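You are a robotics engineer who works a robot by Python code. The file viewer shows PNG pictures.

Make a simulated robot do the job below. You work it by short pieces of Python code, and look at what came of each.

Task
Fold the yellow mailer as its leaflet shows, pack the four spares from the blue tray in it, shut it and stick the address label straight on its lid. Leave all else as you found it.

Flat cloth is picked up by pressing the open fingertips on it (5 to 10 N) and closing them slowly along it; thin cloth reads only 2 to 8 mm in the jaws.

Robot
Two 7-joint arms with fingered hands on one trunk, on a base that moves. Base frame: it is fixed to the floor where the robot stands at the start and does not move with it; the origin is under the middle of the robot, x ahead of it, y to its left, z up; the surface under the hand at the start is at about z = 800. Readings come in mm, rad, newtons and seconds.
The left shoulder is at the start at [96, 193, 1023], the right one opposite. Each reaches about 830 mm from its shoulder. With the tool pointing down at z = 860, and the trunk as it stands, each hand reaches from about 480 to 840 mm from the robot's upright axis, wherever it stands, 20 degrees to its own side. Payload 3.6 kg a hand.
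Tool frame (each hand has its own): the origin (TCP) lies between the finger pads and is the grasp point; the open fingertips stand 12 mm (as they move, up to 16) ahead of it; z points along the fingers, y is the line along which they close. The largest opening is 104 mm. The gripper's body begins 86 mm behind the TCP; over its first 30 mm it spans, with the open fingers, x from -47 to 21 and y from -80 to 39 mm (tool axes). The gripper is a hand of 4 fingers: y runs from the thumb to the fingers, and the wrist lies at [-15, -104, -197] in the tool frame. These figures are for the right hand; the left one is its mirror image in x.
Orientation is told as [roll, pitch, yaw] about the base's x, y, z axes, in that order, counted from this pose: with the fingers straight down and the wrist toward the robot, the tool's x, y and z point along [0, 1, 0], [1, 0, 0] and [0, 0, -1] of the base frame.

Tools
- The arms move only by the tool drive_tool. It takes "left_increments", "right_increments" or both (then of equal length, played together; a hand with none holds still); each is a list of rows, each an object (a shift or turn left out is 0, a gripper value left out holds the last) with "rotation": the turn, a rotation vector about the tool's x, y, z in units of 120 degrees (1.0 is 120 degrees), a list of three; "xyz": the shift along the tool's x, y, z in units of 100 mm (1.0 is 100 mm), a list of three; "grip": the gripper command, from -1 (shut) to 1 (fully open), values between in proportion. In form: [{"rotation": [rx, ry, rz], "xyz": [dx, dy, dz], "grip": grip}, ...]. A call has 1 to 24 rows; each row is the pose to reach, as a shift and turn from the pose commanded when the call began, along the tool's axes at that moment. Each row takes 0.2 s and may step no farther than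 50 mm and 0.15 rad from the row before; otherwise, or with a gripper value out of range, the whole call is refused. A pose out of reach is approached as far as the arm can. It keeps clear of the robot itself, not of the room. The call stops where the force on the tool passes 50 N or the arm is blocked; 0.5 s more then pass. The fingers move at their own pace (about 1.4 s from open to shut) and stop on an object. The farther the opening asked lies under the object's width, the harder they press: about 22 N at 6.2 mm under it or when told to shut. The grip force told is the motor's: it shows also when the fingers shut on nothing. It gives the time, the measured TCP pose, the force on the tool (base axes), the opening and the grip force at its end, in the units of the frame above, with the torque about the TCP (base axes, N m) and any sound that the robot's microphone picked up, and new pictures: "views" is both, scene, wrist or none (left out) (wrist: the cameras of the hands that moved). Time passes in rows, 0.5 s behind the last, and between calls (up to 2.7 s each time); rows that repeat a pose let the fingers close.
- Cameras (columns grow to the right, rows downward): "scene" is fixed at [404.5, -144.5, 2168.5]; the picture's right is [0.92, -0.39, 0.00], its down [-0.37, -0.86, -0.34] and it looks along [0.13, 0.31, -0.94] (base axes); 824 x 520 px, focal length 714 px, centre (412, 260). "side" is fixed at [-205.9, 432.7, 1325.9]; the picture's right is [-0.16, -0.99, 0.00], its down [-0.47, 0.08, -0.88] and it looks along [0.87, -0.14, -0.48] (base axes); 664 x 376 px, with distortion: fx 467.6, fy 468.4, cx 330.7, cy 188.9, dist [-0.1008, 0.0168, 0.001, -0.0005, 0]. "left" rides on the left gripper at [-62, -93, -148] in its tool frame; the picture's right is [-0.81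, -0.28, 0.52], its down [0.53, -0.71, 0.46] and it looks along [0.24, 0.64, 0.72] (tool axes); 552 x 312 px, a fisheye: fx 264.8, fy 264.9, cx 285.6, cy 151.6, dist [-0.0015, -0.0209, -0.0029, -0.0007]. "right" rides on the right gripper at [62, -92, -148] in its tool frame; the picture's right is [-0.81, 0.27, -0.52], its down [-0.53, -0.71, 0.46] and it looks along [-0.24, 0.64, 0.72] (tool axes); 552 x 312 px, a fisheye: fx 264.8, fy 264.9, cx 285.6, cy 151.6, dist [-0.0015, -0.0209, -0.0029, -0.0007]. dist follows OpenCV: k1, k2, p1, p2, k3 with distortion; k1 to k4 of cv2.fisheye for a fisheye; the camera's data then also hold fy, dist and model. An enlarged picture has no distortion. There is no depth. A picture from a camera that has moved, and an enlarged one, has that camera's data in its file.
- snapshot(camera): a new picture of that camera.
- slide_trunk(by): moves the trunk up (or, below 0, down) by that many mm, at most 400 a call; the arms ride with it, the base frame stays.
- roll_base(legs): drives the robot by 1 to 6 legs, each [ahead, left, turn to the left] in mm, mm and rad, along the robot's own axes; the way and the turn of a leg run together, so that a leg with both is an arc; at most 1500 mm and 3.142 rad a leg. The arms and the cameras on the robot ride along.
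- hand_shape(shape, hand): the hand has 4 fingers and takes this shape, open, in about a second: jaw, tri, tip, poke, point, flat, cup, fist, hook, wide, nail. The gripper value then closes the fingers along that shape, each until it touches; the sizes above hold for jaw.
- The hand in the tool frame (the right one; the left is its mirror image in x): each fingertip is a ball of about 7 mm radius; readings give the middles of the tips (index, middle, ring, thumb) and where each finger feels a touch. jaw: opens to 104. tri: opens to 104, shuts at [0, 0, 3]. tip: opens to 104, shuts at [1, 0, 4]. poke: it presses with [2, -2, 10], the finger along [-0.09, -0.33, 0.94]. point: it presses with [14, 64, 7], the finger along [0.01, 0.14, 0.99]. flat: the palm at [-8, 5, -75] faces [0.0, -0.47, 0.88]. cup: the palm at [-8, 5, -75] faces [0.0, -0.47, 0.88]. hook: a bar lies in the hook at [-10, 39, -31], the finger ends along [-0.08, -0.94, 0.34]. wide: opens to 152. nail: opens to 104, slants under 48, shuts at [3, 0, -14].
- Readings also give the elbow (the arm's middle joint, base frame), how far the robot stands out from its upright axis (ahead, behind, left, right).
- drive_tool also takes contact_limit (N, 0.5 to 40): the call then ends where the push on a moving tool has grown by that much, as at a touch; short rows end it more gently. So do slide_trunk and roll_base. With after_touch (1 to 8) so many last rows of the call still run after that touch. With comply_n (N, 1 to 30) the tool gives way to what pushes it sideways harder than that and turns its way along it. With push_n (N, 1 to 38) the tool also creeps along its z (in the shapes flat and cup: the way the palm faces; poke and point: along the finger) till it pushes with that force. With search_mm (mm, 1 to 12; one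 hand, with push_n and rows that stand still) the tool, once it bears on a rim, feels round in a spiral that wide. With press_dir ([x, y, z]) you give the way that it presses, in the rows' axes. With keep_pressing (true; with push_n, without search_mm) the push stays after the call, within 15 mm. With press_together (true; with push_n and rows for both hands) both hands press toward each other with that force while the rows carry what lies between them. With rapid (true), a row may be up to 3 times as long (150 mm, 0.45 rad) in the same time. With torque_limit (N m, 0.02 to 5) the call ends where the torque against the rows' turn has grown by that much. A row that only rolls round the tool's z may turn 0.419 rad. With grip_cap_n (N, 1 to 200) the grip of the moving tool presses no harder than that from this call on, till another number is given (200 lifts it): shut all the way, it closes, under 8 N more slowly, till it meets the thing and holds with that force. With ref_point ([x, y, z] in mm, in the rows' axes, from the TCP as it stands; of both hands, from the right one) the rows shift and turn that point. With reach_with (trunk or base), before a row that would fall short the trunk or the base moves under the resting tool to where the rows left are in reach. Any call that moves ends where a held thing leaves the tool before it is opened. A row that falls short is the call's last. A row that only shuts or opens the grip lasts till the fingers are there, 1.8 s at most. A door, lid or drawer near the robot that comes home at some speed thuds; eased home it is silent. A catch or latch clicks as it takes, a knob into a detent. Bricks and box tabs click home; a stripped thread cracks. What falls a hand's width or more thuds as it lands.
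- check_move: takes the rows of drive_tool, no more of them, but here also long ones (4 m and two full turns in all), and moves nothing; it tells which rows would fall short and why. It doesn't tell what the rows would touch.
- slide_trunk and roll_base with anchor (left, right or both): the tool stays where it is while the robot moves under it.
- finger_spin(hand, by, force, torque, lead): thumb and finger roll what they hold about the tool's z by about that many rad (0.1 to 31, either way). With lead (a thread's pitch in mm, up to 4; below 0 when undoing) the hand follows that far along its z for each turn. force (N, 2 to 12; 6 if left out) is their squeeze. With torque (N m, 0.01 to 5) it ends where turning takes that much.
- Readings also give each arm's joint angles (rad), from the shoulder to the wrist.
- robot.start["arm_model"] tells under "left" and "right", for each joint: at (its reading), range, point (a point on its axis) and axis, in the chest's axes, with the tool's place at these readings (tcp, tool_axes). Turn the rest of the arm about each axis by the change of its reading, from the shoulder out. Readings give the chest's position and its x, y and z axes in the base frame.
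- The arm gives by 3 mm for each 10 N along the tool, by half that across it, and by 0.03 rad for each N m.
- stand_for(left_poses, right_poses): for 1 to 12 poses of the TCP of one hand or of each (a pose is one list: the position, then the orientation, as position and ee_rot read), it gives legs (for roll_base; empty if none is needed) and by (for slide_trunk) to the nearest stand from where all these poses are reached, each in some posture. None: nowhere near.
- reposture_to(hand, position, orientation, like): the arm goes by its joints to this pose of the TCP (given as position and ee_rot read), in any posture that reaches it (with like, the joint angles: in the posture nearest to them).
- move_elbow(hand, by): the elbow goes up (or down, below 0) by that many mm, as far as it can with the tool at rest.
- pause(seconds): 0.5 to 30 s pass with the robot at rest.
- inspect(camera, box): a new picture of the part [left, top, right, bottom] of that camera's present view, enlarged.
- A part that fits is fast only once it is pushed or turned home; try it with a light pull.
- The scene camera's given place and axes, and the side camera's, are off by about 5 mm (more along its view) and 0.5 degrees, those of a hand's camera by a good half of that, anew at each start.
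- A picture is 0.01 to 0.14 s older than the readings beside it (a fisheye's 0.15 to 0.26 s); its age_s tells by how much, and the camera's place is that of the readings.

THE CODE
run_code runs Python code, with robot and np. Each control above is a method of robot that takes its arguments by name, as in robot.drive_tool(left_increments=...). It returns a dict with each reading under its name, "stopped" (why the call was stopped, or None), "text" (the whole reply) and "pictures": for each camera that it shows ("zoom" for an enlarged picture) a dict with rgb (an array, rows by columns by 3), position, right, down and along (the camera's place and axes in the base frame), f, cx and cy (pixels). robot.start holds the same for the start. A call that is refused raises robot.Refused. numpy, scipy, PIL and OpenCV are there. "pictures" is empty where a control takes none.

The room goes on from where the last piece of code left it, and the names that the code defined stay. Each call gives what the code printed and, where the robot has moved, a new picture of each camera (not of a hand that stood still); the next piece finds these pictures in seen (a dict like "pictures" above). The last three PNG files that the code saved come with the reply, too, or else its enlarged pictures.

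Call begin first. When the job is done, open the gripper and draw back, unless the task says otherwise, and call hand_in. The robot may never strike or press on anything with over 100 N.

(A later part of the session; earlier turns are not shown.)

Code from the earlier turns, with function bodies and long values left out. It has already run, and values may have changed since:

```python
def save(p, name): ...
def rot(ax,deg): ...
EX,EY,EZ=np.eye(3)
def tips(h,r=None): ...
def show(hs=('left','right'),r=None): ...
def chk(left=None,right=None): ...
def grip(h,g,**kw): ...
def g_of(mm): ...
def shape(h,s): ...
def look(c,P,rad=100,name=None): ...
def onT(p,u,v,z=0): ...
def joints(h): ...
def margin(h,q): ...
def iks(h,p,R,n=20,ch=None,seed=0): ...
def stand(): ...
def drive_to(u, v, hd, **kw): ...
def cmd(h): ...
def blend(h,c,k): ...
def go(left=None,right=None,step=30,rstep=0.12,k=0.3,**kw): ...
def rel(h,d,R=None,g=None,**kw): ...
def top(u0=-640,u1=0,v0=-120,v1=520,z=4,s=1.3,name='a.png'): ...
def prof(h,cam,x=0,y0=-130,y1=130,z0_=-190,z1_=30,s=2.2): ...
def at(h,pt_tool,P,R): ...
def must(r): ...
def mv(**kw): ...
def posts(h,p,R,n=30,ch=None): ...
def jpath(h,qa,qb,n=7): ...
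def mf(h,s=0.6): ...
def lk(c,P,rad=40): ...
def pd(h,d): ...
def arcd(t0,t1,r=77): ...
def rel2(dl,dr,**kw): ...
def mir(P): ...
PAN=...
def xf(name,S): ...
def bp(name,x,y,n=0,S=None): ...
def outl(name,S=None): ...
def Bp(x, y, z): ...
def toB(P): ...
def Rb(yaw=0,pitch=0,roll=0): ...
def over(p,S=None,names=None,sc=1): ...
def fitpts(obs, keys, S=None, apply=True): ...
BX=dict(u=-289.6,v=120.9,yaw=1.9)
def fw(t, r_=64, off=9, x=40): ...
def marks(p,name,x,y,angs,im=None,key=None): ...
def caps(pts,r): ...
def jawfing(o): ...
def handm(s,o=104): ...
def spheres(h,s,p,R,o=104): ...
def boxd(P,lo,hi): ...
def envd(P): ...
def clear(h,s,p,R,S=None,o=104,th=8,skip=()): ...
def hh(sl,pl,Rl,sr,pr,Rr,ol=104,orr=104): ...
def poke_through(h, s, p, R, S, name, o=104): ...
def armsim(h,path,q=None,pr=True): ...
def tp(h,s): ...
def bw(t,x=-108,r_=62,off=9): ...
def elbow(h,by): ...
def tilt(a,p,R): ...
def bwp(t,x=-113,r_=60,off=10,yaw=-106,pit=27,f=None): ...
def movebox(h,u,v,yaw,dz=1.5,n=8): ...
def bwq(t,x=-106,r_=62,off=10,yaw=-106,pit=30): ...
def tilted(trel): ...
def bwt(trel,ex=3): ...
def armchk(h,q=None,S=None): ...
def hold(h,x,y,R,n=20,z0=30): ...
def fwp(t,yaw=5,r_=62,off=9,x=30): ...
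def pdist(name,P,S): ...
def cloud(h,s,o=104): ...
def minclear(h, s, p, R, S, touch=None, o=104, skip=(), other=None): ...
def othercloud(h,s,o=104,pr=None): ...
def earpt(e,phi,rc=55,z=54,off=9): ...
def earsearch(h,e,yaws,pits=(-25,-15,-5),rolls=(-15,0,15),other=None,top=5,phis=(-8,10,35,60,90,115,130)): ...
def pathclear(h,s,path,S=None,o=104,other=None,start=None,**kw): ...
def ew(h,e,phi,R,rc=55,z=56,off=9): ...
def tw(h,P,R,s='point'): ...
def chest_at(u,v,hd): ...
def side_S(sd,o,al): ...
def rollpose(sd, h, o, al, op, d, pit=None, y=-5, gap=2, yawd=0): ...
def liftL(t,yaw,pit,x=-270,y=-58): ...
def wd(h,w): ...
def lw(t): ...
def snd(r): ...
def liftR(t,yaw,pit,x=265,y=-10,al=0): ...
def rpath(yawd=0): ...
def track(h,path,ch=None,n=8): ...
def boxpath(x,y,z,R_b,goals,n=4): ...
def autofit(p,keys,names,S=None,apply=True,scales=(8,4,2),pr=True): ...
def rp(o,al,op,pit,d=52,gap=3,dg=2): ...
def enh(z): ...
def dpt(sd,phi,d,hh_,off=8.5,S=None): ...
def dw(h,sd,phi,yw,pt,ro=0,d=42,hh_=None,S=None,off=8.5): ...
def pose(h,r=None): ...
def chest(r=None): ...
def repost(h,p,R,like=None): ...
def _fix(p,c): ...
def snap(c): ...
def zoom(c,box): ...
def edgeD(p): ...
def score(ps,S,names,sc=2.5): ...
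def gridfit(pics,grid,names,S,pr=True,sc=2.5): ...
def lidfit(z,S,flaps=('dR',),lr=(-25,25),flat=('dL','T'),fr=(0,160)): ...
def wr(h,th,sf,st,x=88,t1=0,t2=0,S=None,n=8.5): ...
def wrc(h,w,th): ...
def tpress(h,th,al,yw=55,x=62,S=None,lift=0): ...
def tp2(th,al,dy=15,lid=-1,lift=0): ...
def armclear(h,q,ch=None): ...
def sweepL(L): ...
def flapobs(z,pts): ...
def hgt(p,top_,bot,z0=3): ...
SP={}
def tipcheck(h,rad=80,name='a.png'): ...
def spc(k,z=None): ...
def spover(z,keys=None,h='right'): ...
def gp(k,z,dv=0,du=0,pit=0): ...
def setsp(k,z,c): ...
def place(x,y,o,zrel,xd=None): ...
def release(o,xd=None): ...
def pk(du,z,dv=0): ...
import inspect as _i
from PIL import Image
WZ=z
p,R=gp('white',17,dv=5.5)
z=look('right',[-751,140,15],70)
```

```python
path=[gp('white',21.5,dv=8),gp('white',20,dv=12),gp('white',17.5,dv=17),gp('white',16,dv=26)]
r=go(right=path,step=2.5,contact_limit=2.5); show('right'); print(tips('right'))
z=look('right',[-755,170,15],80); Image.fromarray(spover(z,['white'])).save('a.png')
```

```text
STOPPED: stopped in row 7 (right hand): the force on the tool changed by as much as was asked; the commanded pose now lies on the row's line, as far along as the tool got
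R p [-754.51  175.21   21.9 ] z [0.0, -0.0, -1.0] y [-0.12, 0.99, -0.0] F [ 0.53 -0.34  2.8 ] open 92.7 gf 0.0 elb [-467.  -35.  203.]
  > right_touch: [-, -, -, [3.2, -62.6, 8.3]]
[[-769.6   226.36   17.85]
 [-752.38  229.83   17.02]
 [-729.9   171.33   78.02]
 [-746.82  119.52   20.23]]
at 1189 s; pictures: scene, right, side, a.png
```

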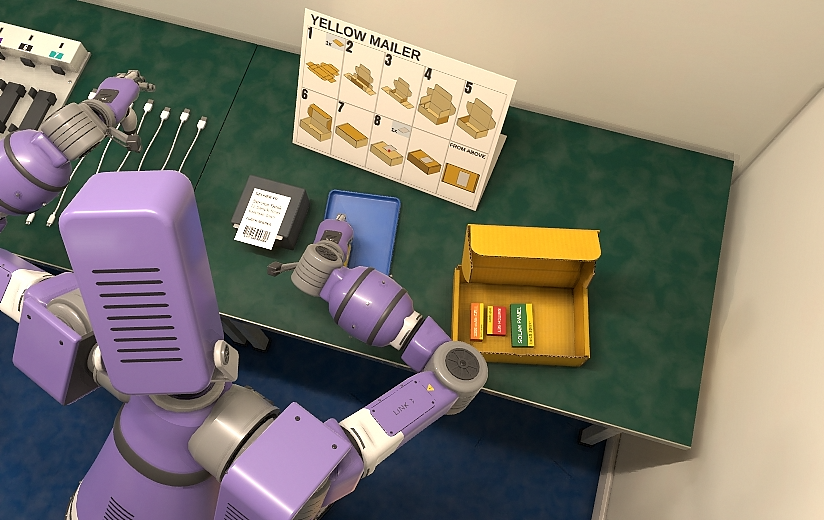

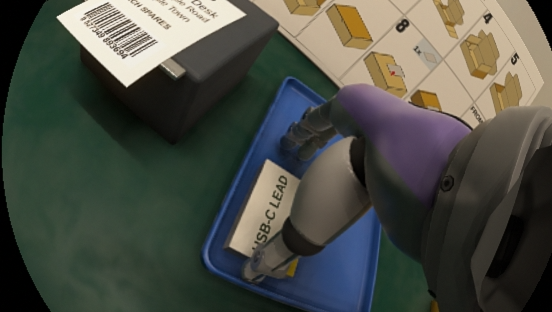

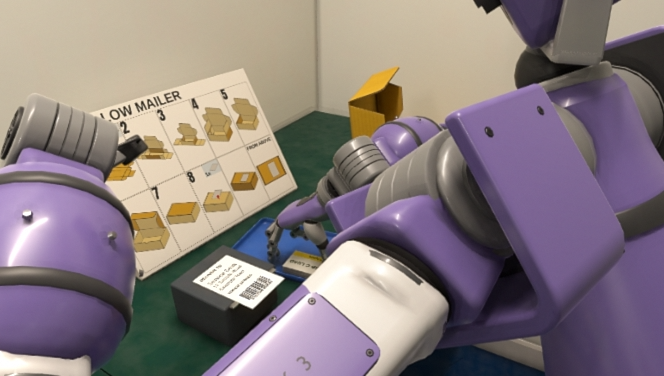

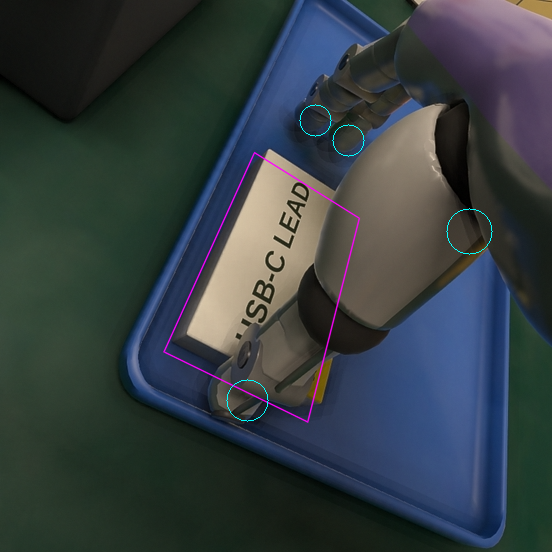

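```python
path=[gp('white',19.5,dv=18),gp('white',19,dv=24),gp('white',18,dv=30),gp('white',14,dv=30)]
r=go(right=path,step=2.5,contact_limit=3); show('right'); print(tips('right'))
z=look('right',[-755,180,15],80); Image.fromarray(spover(z,['white'])).save('a.png')
```

```text
R p [-758.58  189.05   16.1 ] z [0.0, 0.01, -1.0] y [-0.13, 0.99, 0.01] F [ 0.65 -0.63  2.9 ] open 94.2 gf 0.1 elb [-474.  -31.  200.]
  > right_touch: [-, [-11.2, 55.9, 11.5], -, [0.4, -52.1, 6.3]]
[[-774.03  240.14   12.76]
 [-756.85  243.75   11.9 ]
 [-733.74  184.64   72.08]
 [-751.73  134.41   12.5 ]]
at 1191 s; pictures: scene, right, side, a.png
```

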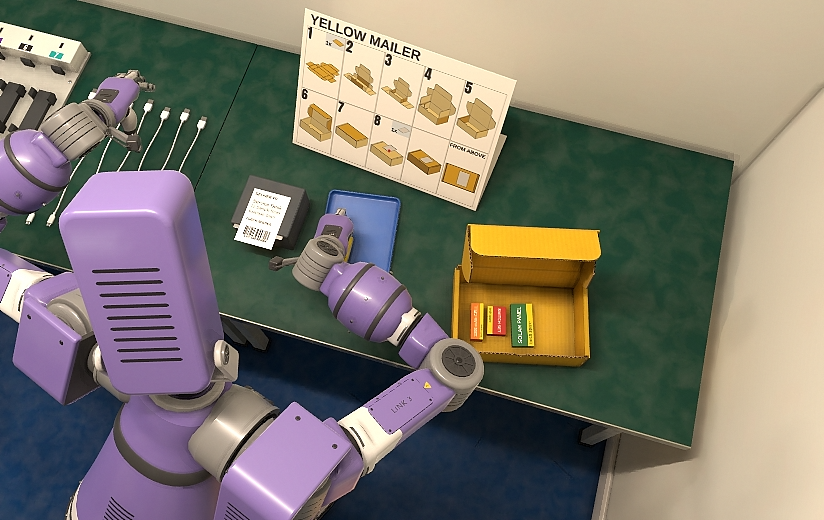

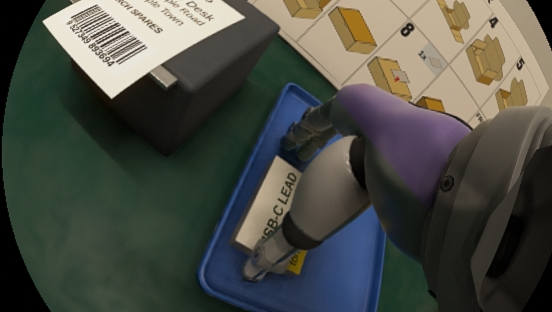

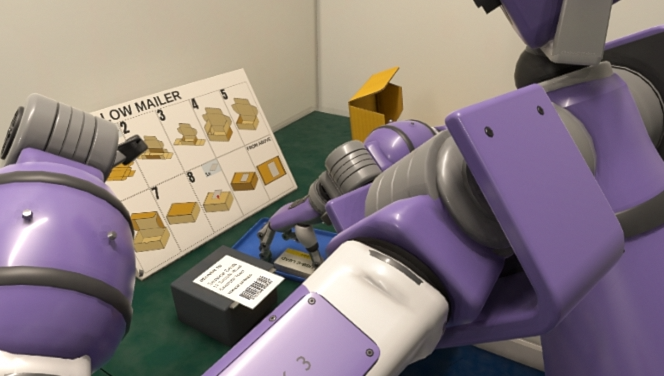

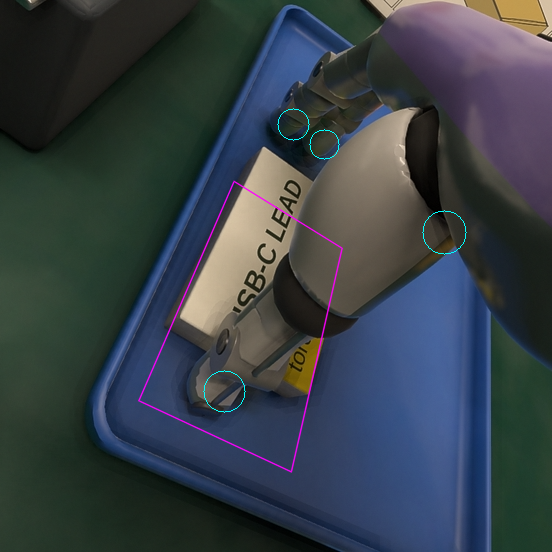

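```python
p,R=gp('white',15.3,dv=25,du=1); go(right=(p,R),step=3)
r=go(right=[(p,R,g_of(80)),(p,R,-1)],grip_cap_n=10); r=grip('right',-1); show('right')
r=go(right=[(p+[0,0,20],R)],step=8); r=go(right=[(p+[0,0,70],R)],step=15); show('right'); print(r['stopped'])
z=look('right',pose('right')[0],90); Image.fromarray(z['rgb']).save('a.png')
z=look('side',pose('right')[0],90); Image.fromarray(z['rgb']).save('b.png')
```

```text
R p [-757.18  185.29   17.  ] z [0.0, 0.01, -1.0] y [-0.13, 0.99, 0.01] F [-0.45 -0.24  0.9 ] open 71.1 gf 10.0 elb [-472.  -35.  201.]
  > right_touch: [[8.8, 36.5, 3.8], [-8.1, 36.0, 3.5], -, [-0.5, -38.0, 3.0]]
R p [-755.77  183.08   88.7 ] z [-0.0, -0.0, -1.0] y [-0.13, 0.99, -0.0] F [-0.58  0.56 -0.5 ] open 71.1 gf 10.4 elb [-467.  -20.  236.]
  > right_touch: [[8.9, 36.4, 4.0], [-7.6, 35.8, 4.2], -, [-0.4, -37.8, 3.1]]
None
at 1196 s; pictures: scene, right, side, a.png, b.png
```

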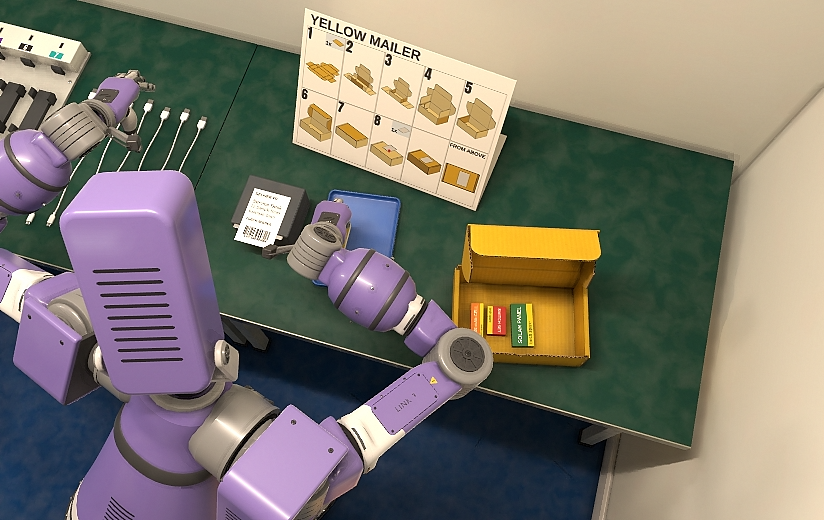

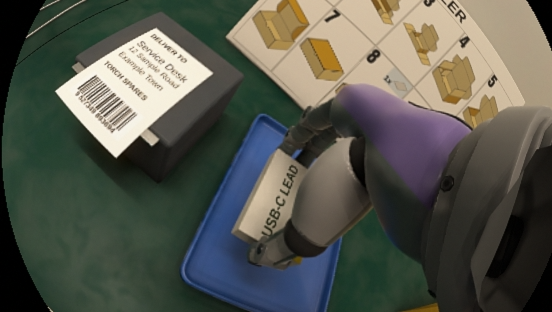

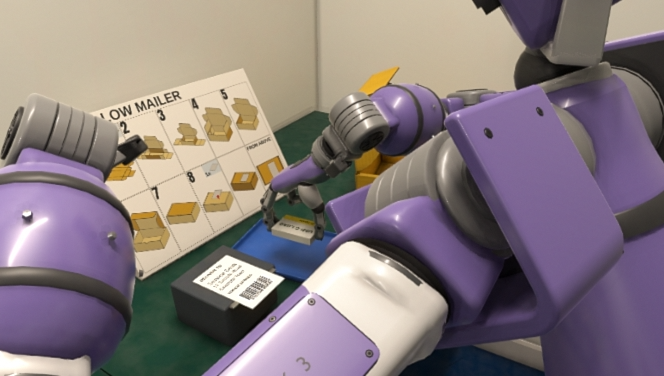

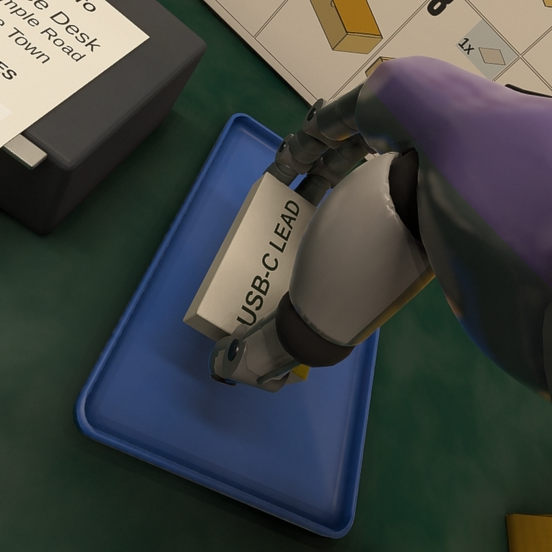

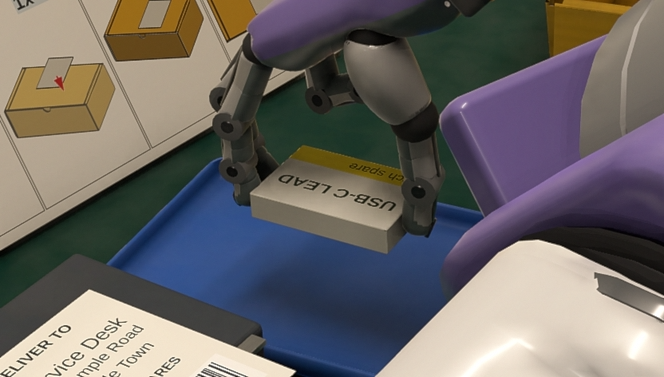

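```python
LZ4=look('right',[-900,165,75],85); Image.fromarray(LZ4['rgb']).save('l4.png')
place(62,-5,73,17,xd=52)
z=look('right',pose('right')[0],110); Image.fromarray(z['rgb']).save('a.png')
```

```text
(8.7, 'palm', 'dR', 77, 81) (8.7, 'palm', 'dR', 16, 20)
STOPPED: stopped in row 6 (right hand): the force on the tool changed by as much as was asked; the commanded pose now lies on the row's line, as far along as the tool got
R p [-309.96  149.88   16.7 ] z [-0.0, 0.0, -1.0] y [-0.23, 0.97, 0.0] F [-0.41  0.18  1.1 ] open 70.5 gf 10.0 elb [-334. -226.  270.]
  > right_touch: [[8.5, 35.7, 4.1], [-8.9, 34.9, 4.0], -, [0.4, -38.5, 2.9]]
   TXT ["stopped in row 6 (right hand): the force on the tool changed by as much as was asked; the commanded pose now lies on the row's line, as far along as the tool got"]
at 1208 s; pictures: scene, right, side, l4.png, a.png
```

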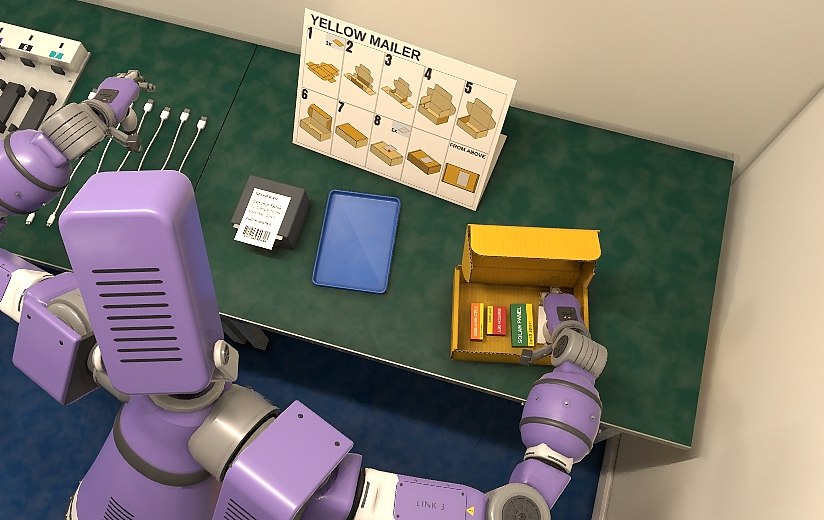

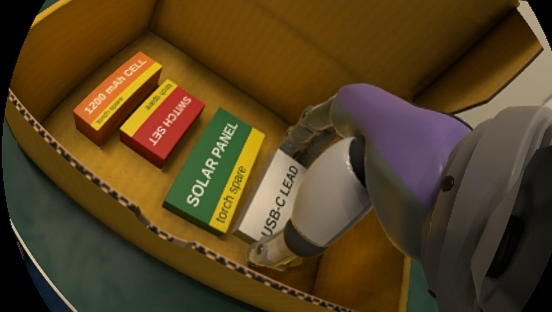

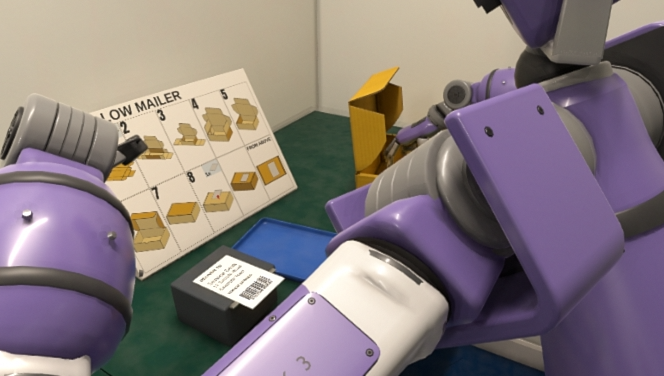

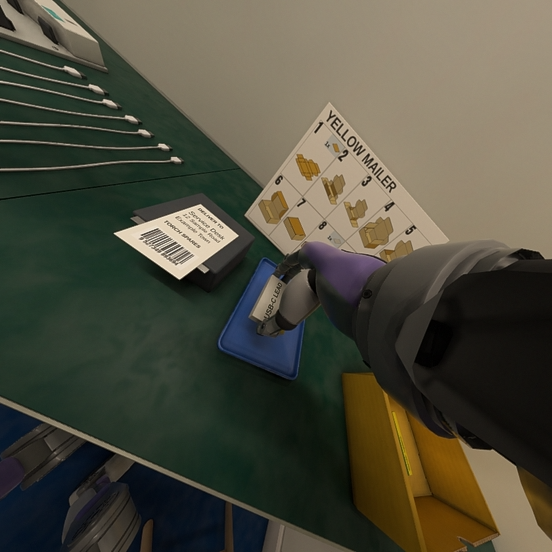

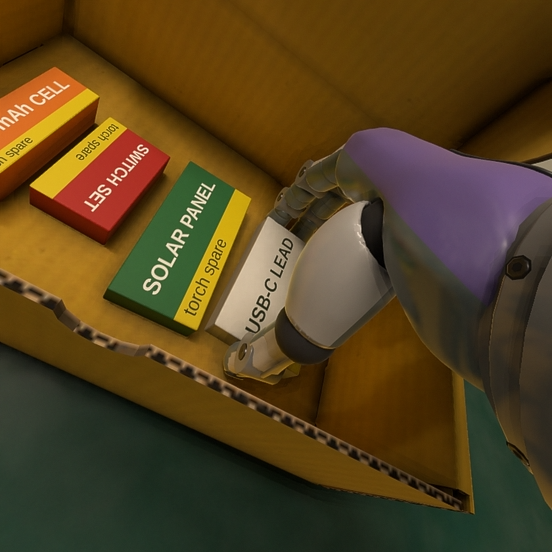

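```python
release(84,52)
z=look('scene',Bp(0,0,60),190); Image.fromarray(z['rgb']).save('a.png'); BZ=z
z=zoom('scene',[290,90,410,175]) if True else None
Image.fromarray(z['rgb']).save('b.png')
z=zoom('scene',[365,110,495,205]); Image.fromarray(z['rgb']).save('c.png')
```

```text
R p [-317.41  149.22  105.7 ] z [-0.0, 0.0, -1.0] y [-0.23, 0.97, 0.0] F [-0.41  0.18  0.  ] open 84.0 gf 0.2 elb [-328. -236.  294.]
at 1217 s; pictures: scene, right, side, a.png, b.png, c.png
```

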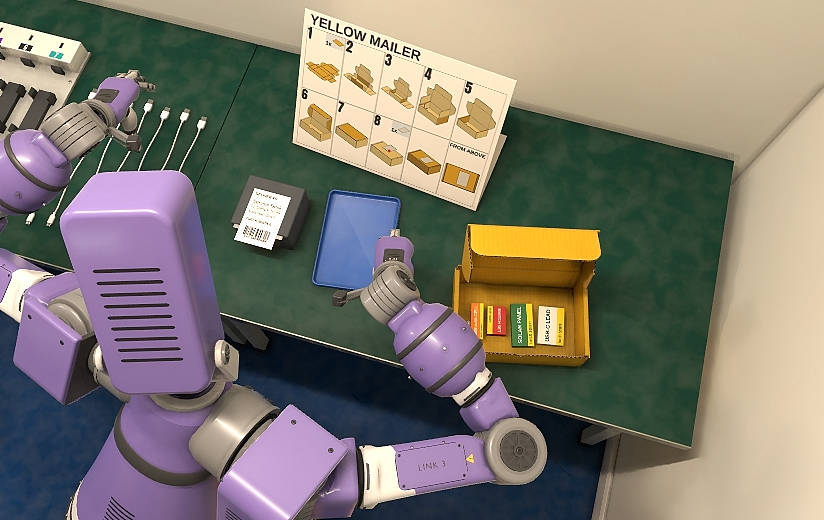

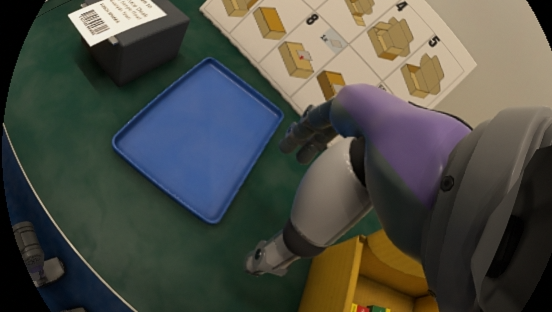

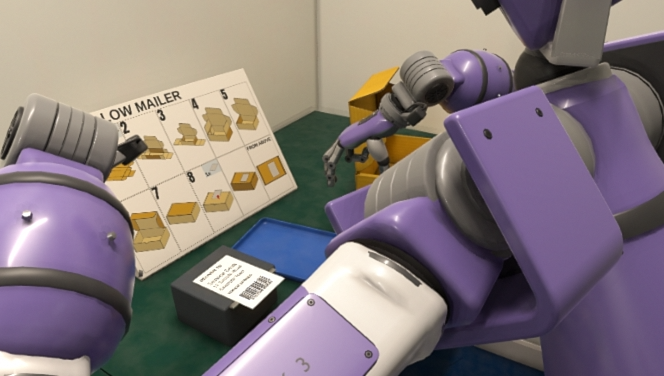

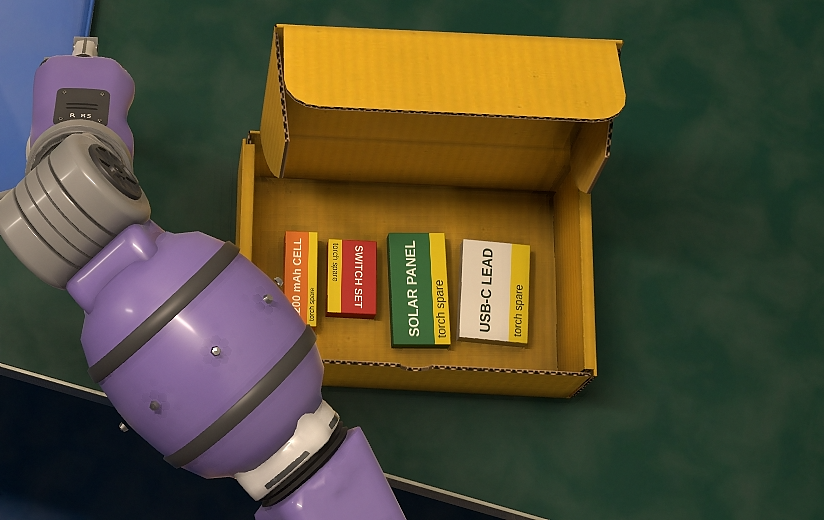

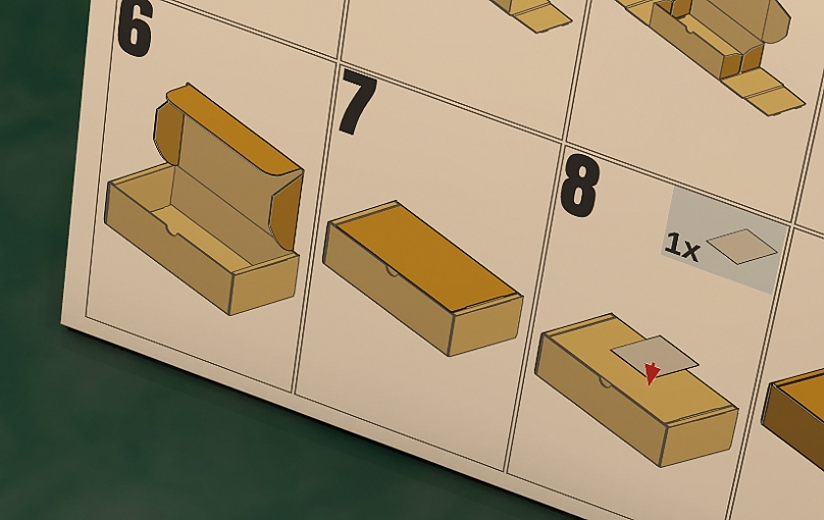

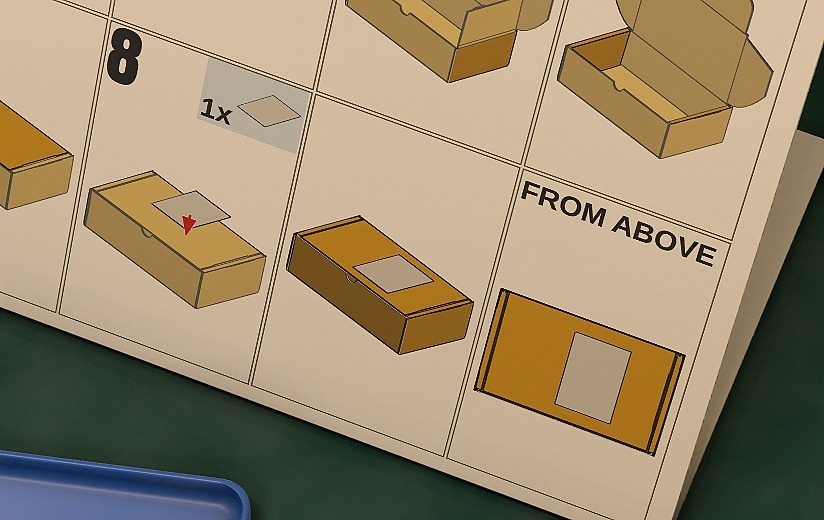

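```python
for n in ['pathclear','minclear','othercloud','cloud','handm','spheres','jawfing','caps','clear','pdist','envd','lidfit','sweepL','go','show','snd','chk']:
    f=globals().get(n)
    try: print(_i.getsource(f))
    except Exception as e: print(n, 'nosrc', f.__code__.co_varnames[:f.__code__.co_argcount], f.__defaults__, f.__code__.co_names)
for n in ['lid','dL','T','F','B','iL','sL']: print(n,PAN[n])
S=autofit(BZ,['u','v','yaw','B','lid','T'],['F','lid','T','sR','dL','dR'],apply=False,scales=(3,2))
save(over(BZ,S),'a.png')
```

```text
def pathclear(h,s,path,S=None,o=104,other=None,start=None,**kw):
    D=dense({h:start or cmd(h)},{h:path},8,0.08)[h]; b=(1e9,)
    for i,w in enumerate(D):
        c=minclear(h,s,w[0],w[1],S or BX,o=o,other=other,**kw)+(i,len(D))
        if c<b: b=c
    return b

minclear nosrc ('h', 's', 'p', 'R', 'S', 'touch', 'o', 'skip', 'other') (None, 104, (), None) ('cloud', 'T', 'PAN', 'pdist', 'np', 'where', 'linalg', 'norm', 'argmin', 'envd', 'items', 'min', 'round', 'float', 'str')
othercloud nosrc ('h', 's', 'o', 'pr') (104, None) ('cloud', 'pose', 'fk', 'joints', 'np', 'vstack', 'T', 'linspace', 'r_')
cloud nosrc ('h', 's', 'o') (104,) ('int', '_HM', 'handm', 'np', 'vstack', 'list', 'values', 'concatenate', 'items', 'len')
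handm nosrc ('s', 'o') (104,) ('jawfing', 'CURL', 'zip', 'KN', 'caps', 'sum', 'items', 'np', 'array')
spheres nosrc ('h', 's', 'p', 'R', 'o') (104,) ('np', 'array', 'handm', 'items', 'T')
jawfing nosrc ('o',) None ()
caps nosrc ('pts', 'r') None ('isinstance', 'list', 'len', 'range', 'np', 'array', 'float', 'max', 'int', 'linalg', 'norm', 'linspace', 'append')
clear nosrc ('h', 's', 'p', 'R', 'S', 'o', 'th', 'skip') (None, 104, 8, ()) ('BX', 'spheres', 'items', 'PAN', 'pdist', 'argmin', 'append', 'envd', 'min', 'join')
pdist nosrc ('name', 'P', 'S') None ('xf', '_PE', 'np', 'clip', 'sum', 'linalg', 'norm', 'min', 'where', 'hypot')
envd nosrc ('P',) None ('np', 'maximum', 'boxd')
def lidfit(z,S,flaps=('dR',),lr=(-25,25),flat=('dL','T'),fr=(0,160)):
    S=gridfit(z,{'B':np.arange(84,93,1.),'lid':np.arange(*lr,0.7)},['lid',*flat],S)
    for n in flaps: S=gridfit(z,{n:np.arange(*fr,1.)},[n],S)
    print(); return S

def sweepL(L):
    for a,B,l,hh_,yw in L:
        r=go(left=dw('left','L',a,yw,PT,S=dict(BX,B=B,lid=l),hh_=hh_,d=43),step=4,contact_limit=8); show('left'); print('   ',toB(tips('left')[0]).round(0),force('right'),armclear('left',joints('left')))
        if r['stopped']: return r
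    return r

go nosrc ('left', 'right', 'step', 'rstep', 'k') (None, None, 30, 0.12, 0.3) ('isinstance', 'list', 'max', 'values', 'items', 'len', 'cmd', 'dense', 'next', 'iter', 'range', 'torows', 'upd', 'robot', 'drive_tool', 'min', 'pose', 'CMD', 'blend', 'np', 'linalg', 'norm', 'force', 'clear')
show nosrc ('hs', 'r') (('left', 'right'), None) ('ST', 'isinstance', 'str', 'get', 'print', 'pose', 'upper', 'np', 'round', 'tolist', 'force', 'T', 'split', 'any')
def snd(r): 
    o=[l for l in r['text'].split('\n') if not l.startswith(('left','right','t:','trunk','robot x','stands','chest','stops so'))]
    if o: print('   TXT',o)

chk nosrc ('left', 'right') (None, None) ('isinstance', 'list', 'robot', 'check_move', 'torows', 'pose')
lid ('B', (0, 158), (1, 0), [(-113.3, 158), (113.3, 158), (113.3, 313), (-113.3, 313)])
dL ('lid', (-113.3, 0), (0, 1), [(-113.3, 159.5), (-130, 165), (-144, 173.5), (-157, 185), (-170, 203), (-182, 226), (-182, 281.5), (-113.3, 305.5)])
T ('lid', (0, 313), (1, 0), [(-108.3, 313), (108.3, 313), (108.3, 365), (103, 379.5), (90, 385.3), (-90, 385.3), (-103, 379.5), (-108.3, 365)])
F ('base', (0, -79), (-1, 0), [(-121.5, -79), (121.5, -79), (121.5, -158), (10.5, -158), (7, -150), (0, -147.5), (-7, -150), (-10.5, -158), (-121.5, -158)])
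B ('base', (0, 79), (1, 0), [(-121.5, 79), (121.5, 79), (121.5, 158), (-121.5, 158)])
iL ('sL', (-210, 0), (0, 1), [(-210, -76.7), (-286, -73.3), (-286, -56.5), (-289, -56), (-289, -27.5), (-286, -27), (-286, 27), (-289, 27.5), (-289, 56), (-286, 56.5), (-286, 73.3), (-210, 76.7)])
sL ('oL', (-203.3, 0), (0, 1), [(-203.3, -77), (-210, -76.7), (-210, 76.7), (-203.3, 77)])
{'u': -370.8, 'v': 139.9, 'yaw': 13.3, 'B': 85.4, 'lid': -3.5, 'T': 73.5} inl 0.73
at 1217 s; pictures: a.png
```

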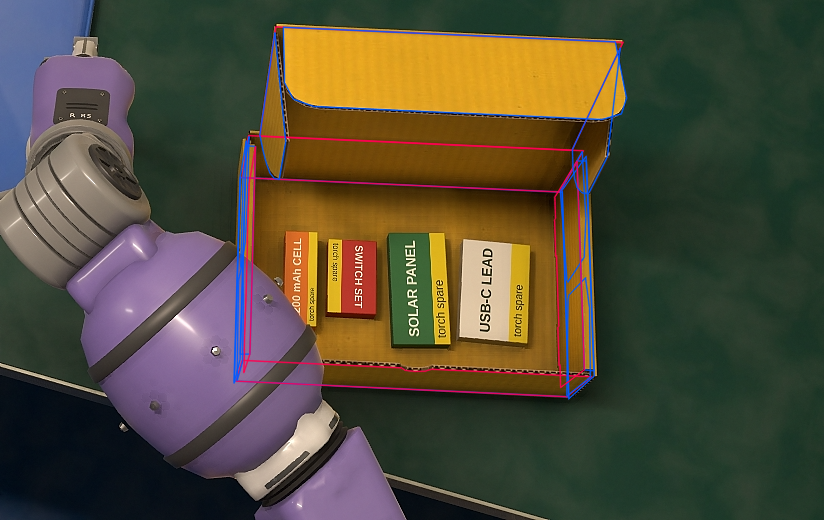

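```python
BX.update(u=-370.6,v=140.6,yaw=13.2,T=74.5)
def SL(phi,B=90,**k): return dict(BX,B=B,lid=180-B-phi,**k)
def hook(phi,B=88,r=127,x=0,pit=0,off=0):
    R=Rb(0,pit); return (at('right',[-11,59,3.5],bp('lid',x+0,158+r,-8.5-off,SL(phi,B)),R),R)
SH={'right':np.array([[6,7,4],[-11,7,4],[-27,8,0],[0,-8,3.]])}; SH['left']=SH['right']*[-1,1,1]
def lpress(phi,B=90,r=62,x=-10,yw=-70,pit=10,tl=18,off=0,h='left'):
    S=SL(phi,B); R=rot(ex_(),-tl)@Rb(yw,pit)
    n=bp('lid',0,200,-1,S)-bp('lid',0,200,0,S); Q=SH[h]@R.T; i=np.argmin(Q@n)
    return (bp('lid',x,158+r,-8.5-off,S)-Q[i],R)
def ex_(): return rot(EZ,BX['yaw'])@EX
print(toB(bp('lid',0,285,-8.5,SL(98,85.5))), toB(bp('lid',0,285,-8.5,SL(33))))
for phi,B in [(98,85.5),(85,87),(70,89),(55,90),(40,90),(33,90)]:
    w=hook(phi,B); print(phi,toB(w[0]).round(0),wd('right',w),minclear('right','jaw',*w,SL(phi,B),skip=('lid',)),minclear('right','jaw',*w,SL(phi,B)))
for yw,pit,tl in [(-70,10,18),(-70,0,18),(-85,10,18),(-60,15,10),(-70,20,25)]:
    path=[lpress(33,off=60,yw=yw,pit=pit,tl=tl)]+[lpress(p,yw=yw,pit=pit,tl=tl) for p in (33,20,0)]
    b=track('left',path); print(yw,pit,tl,'z',(rot(EZ,-BX['yaw'])@path[1][1][:,2]).round(2),[wd('left',w) for w in path],'marg %.2f err %.1f'%b[1:3],b[3][1],b[4][1].round(0), minclear('left','jaw',*path[1],SL(33),o=0))
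```

```text
[  0.   111.29 205.34] [  0.   -22.88 157.3 ]
98 [-11.  52. 209.] 450 (-8.5, 'index', 'T') (-8.5, 'index', 'T')
85 [-11.  22. 212.] 432 (-2.9, 'index', 'T') (-2.9, 'index', 'lid')
70 [-11. -14. 207.] 412 (4.4, 'index', 'T') (-0.2, 'index', 'lid')
55 [-11. -46. 193.] 395 (10.5, 'index', 'T') (-0.3, 'index', 'lid')
40 [-11. -72. 173.] 382 (15.7, 'index', 'T') (-0.4, 'index', 'lid')
33 [-11. -82. 161.] 378 (17.6, 'index', 'T') (-0.4, 'index', 'lid')
-70 10 18 z [ 0.16 -0.25 -0.95] [572, 562, 560, 547] marg 0.16 err 0.0 [ 2.04 -0.22 -1.64  0.94  1.35 -0.76  0.74] [-803.  120.  324.] (1.2, 'thumb', 'lid')
-70 0 18 z [ 0.   -0.31 -0.95] [593, 581, 579, 579] marg 0.03 err 0.0 [ 2.04 -0.3  -1.55  0.74  1.54 -0.95  0.48] [-784.  105.  325.] (0.0, 'index', 'lid')
-85 10 18 z [ 0.17 -0.29 -0.94] [581, 570, 568, 547] marg 0.19 err 0.0 [ 1.97 -0.21 -1.53  0.86  1.58 -0.71  0.22] [-808.  122.  305.] (0.4, 'index', 'lid')
-60 15 10 z [ 0.22 -0.04 -0.97] [548, 541, 541, 532] marg 0.15 err 0.0 [ 1.89 -0.24 -1.44  1.11 -2.43  1.04 -2.06] [-800.  113.  286.] (1.3, 'thumb', 'lid')
-70 20 25 z [ 0.32 -0.29 -0.9 ] [547, 538, 537, 525] marg 0.26 err 0.0 [ 2.01 -0.11 -1.66  1.13  1.12 -0.61  1.05] [-832.  140.  313.] (1.3, 'thumb', 'lid')
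at 1217 s; pictures: none, as the robot has not moved
```

```python
def hookc(phi,B,r,pit,off=0):
    w=hook(phi,B,r,x=0,pit=pit); S=SL(phi,B); n=bp('lid',0,200,-1,S)-bp('lid',0,200,0,S)
    p=w[0].copy()
    for i in range(4):
        d=minclear('right','jaw',p,w[1],S)[0]; p=p-n*min(d,0)
    return (p+n*off,w[1])
HK=[(98,85.5,138,-12),(88,87,137,-10),(75,89,135,-6),(62,90,132,-3),(50,90,129,0),(41,90,127,0),(34,90,125,0)]
for a in HK:
    w=hookc(*a); S=SL(a[0],a[1]); print(a,toB(w[0]).round(0),toB(w[0]-hook(*a[:3],pit=a[3])[0]+Bp(0,0,0)).round(1),wd('right',w),minclear('right','jaw',*w,S,skip=('lid',)))
w0=hookc(*HK[0],off=8); up=(w0[0]+[0,0,55],w0[1])
path=[(np.array([-620,120,200.]),Rb()),(np.array([-560,130,310.]),Rb()),(up[0]+[0,0,25],w0[1]),up,w0]
print(pathclear('right','jaw',path),[wd('right',w) for w in path]); armsim('right',path+[hookc(*a) for a in HK])
LR=(Bp(-235,45,190),lpress(33,pit=20,tl=25)[1]); print(LR[0]); qs=posts('left',*LR)
```

```text
(98, 85.5, 138, -12) [-11.  58. 232.] [ 0.   1.9 -0.3] 488 (0.1, 'index', 'T')
(88, 87, 137, -10) [-11.  29. 232.] [0.  0.1 0. ] 465 (0.7, 'index', 'T')
(75, 89, 135, -6) [-11.  -4. 223.] [-0.   0.2  0.1] 433 (3.8, 'index', 'T')
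(62, 90, 132, -3) [-11. -34. 208.] [0.  0.3 0.1] 409 (7.9, 'index', 'T')
(50, 90, 129, 0) [-11. -56. 189.] [-0.   0.2  0.2] 390 (12.0, 'index', 'T')
(41, 90, 127, 0) [-11. -70. 175.] [0.  0.3 0.3] 383 (15.8, 'index', 'T')
(34, 90, 125, 0) [-11. -79. 162.] [-0.   0.2  0.3] 379 (19.0, 'index', 'T')
(7.7, 'middle', 'lid', 56, 60) [289, 351, 516, 507, 493]
   e0 [ 1.87  0.87 -1.1   2.34  1.19 -1.45  0.83] m0.17 elb [-351. -126.  305.] {}
   e0 [ 2.06  0.91 -0.93  2.1   1.5  -1.58  0.58] m0.42 elb [-344. -136.  352.] {}
   e0 [ 2.16  0.77 -1.02  1.28  1.47 -1.71 -0.08] m0.29 elb [-364.  -99.  371.] {}
   e0 [ 2.1   0.8  -1.03  1.33  1.47 -1.67 -0.07] m0.34 elb [-359. -106.  358.] {}
   e0 [ 1.98  0.85 -1.04  1.42  1.45 -1.56 -0.06] m0.45 elb [-352. -119.  331.] {}
   e0 [ 1.98  0.88 -1.04  1.45  1.45 -1.56 -0.05] m0.44 elb [-348. -126.  330.] {}
   e0 [ 1.94  0.99 -1.01  1.58  1.49 -1.53 -0.03] m0.48 elb [-335. -160.  326.] {}
   e0 [ 1.86  1.15 -0.97  1.73  1.55 -1.42 -0.03] m0.59 elb [-324. -211.  322.] {}
   e0 [ 1.77  1.31 -0.97  1.85  1.61 -1.28 -0.06] m0.67 elb [-320. -259.  324.] {}
   e0 [ 1.7   1.44 -0.99  1.93  1.66 -1.12 -0.11] m0.58 elb [-323. -299.  331.] {}
   e0 [ 1.66  1.5  -1.02  1.96  1.67 -1.05 -0.14] m0.55 elb [-325. -315.  335.] {}
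   e0 [ 1.64  1.53 -1.04  1.98  1.68 -1.   -0.16] m0.54 elb [-327. -325.  338.] {}
[-609.67  130.75  190.  ]
   [ 1.32  0.29 -0.71  2.18  0.8  -1.51  0.8 ] marg 0.34 elb [-983.  118.  145.]
   [ 2.22  0.62 -1.7   2.18  0.95 -0.77  1.44] marg 0.34 elb [-1053.   181.   372.]
   [ 2.27  0.62 -1.75  2.18 -2.2   0.74 -1.67] marg 0.34 elb [-1052.   179.   384.]
   [ 1.57  0.49 -0.99  2.18 -2.24  1.27 -2.13] marg 0.34 elb [-1026.   158.   211.]
   [-0.82  2.54  1.33  2.18 -2.21  0.7  -1.62] marg 0.03 elb [-1050.   178.   397.]
   [-0.82  2.54  1.33  2.18  0.93 -0.7   1.52] marg 0.03 elb [-1050.   178.   397.]
at 1217 s; pictures: none, as the robot has not moved
```

```python
mv(right=[(np.array([-620,120,200.]),Rb(),1)],grip_cap_n=200); shape('right','jaw'); grip('right',1)
mv(right=path[1:3]); show('right')
pL,RL=cmd('left'); print(pL, RL.round(2))
from scipy.spatial.transform import Rotation as Rot_, Slerp
def sl(Ra,Rb_,t): return Slerp([0,1],Rot_.from_matrix([Ra,Rb_]))(t).as_matrix()
LP=[(np.array([-960,230,230.]),sl(RL,LR[1],0.3)),(np.array([-780,180,220.]),sl(RL,LR[1],0.65)),LR]
print([wd('left',w) for w in LP], pathclear('left','jaw',LP,o=0,other=othercloud('right','jaw')))
armsim('left',LP+[lpress(33,pit=20,tl=25,off=40),lpress(33,pit=20,tl=25),lpress(0,pit=20,tl=25)])
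print(chk(left=LP))
```

```text
R p [-396.93  201.15  305.4 ] z [0.05, -0.21, -0.98] y [-0.23, 0.95, -0.21] F [-0.29  0.67 -0.1 ] open 98.5 gf 0.1 elb [-370. -100.  372.]
[-1135.37   274.16   210.8 ] [[-0.98 -0.17 -0.03]
 [-0.18  0.97  0.17]
 [ 0.    0.17 -0.98]]
[245, 253, 332] (98.8, 'middle', 'dL', 69, 70)
   e4 [ 2.9   1.57 -2.09  2.48  1.16 -1.32  1.2 ] m0.03 elb [-1279.     5.   355.] {}
   e0 [ 2.64  1.07 -1.98  2.47  1.06 -0.97  1.53] m0.04 elb [-1188.   106.   427.] {}
   e0 [ 2.35  0.6  -1.86  2.17  0.9  -0.66  1.56] m0.34 elb [-1048.   175.   408.] {}
   e0 [ 2.11 -0.1  -1.72  1.08  1.33 -0.57  0.95] m0.30 elb [-834.  141.  347.] {}
   e0 [ 2.05 -0.12 -1.76  1.12  1.18 -0.55  1.09] m0.28 elb [-829.  138.  330.] {}
   e0 [ 1.98 -0.15 -1.75  1.21  0.93 -0.6   1.31] m0.25 elb [-822.  131.  309.] {}
every row is in reach
left fingertips at the last pose, as now bent (base frame): [[596.0, 251.0, 999.0], [598.0, 266.0, 991.0], [598.0, 282.0, 989.0], [480.0, 256.0, 977.0]]
at 1222 s; pictures: scene, right, side
```

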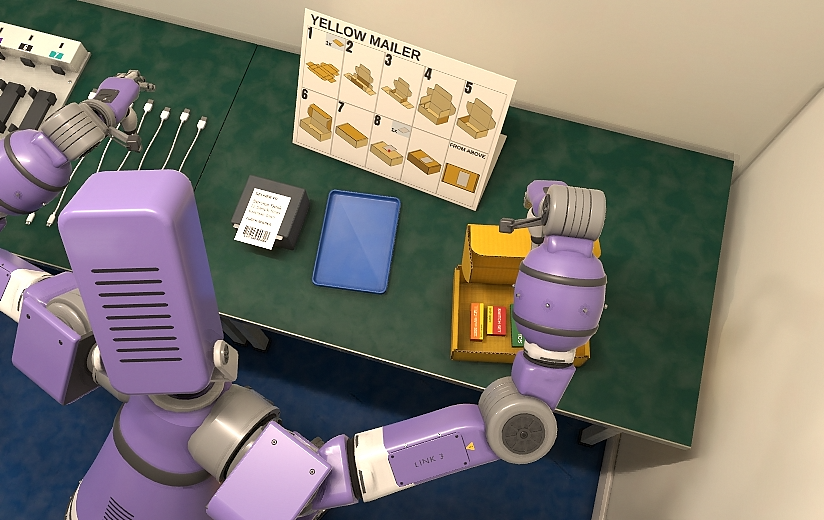

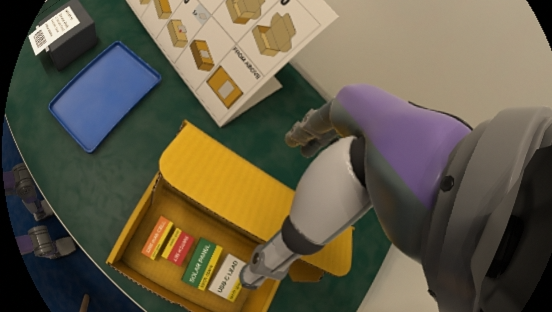

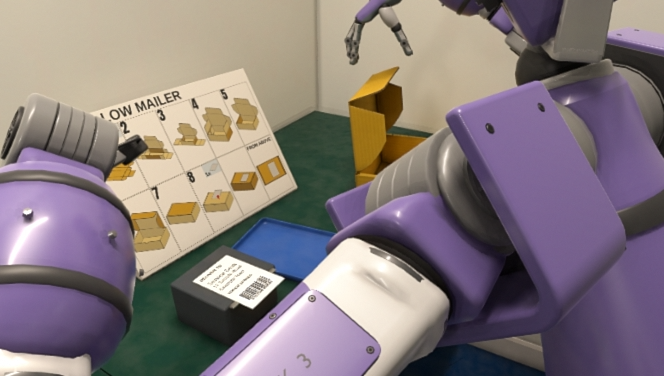

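```python
LP=[(np.array([-970,270,250.]),sl(RL,LR[1],0.1)),(np.array([-790,235,240.]),sl(RL,LR[1],0.45)),LR]
print([wd('left',w) for w in LP], pathclear('left','jaw',LP,o=104,other=othercloud('right','jaw')))
armsim('left',LP)
t=chk(left=LP); print(t)
```

```text
[275, 292, 332] (62.3, 'index', 'dL', 71, 72)
   e0 [ 2.82  1.38 -2.01  2.39  1.08 -1.49  1.41] m0.12 elb [-1255.    42.   393.] {}
   e0 [ 2.63  0.98 -1.9   2.33  1.11 -1.18  1.58] m0.19 elb [-1164.   119.   440.] {}
   e0 [ 2.31  0.61 -1.82  2.17  0.91 -0.69  1.52] m0.34 elb [-1050.   177.   398.] {}
every row is in reach
left fingertips at the last pose, as now bent (base frame): [[596.0, 251.0, 999.0], [598.0, 266.0, 991.0], [598.0, 282.0, 989.0], [480.0, 256.0, 977.0]]
at 1222 s; pictures: scene, side
```

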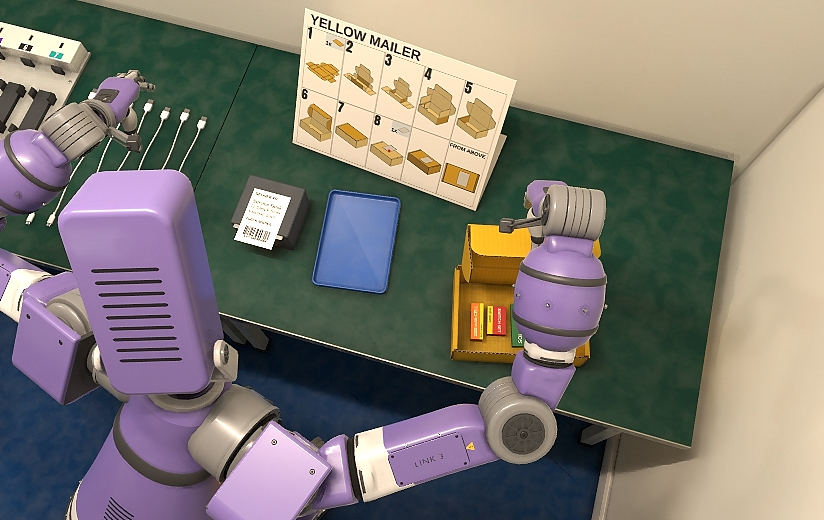

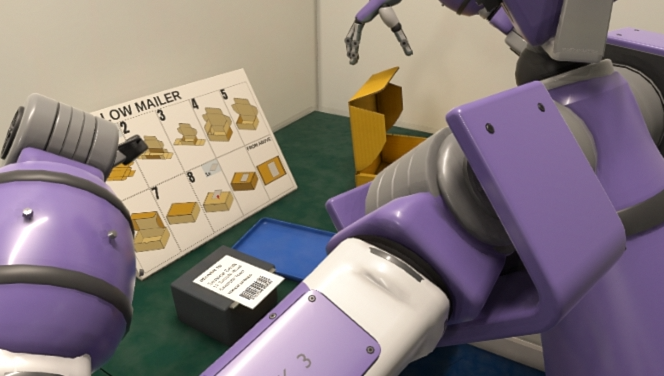

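```python
mv(left=[LP[0]+(-1,)],step=25); show('left'); armchk('left')
LZ5=look('left',[-900,165,75],80); save(LZ5,'l5.png')
mv(left=LP[1:],step=25); show('left'); armchk('left')
z=look('left',Bp(-60,0,130),150); save(over(z,BX),'a.png')
```

```text
L p [-969.51  269.68  248.9 ] z [0.02, 0.16, -0.99] y [-0.08, 0.99, 0.15] F [-0.05  0.22 -0.4 ] open 44.4 gf 0.2 elb [-1260.    46.   389.]
  arm left [ 2.68  1.39 -1.87  2.39  1.07 -1.52  1.41] elb [-1253.    46.   387.] {}
L p [-609.49  130.77  190.  ] z [0.38, -0.21, -0.9] y [0.76, 0.62, 0.17] F [ 0.64  0.01 -0.2 ] open 0.0 gf 21.7 elb [-1060.   180.   378.]
  arm left [ 2.24  0.62 -1.73  2.18  0.94 -0.75  1.46] elb [-1054.   178.   378.] {}
at 1230 s; pictures: scene, left, side, l5.png, a.png
```

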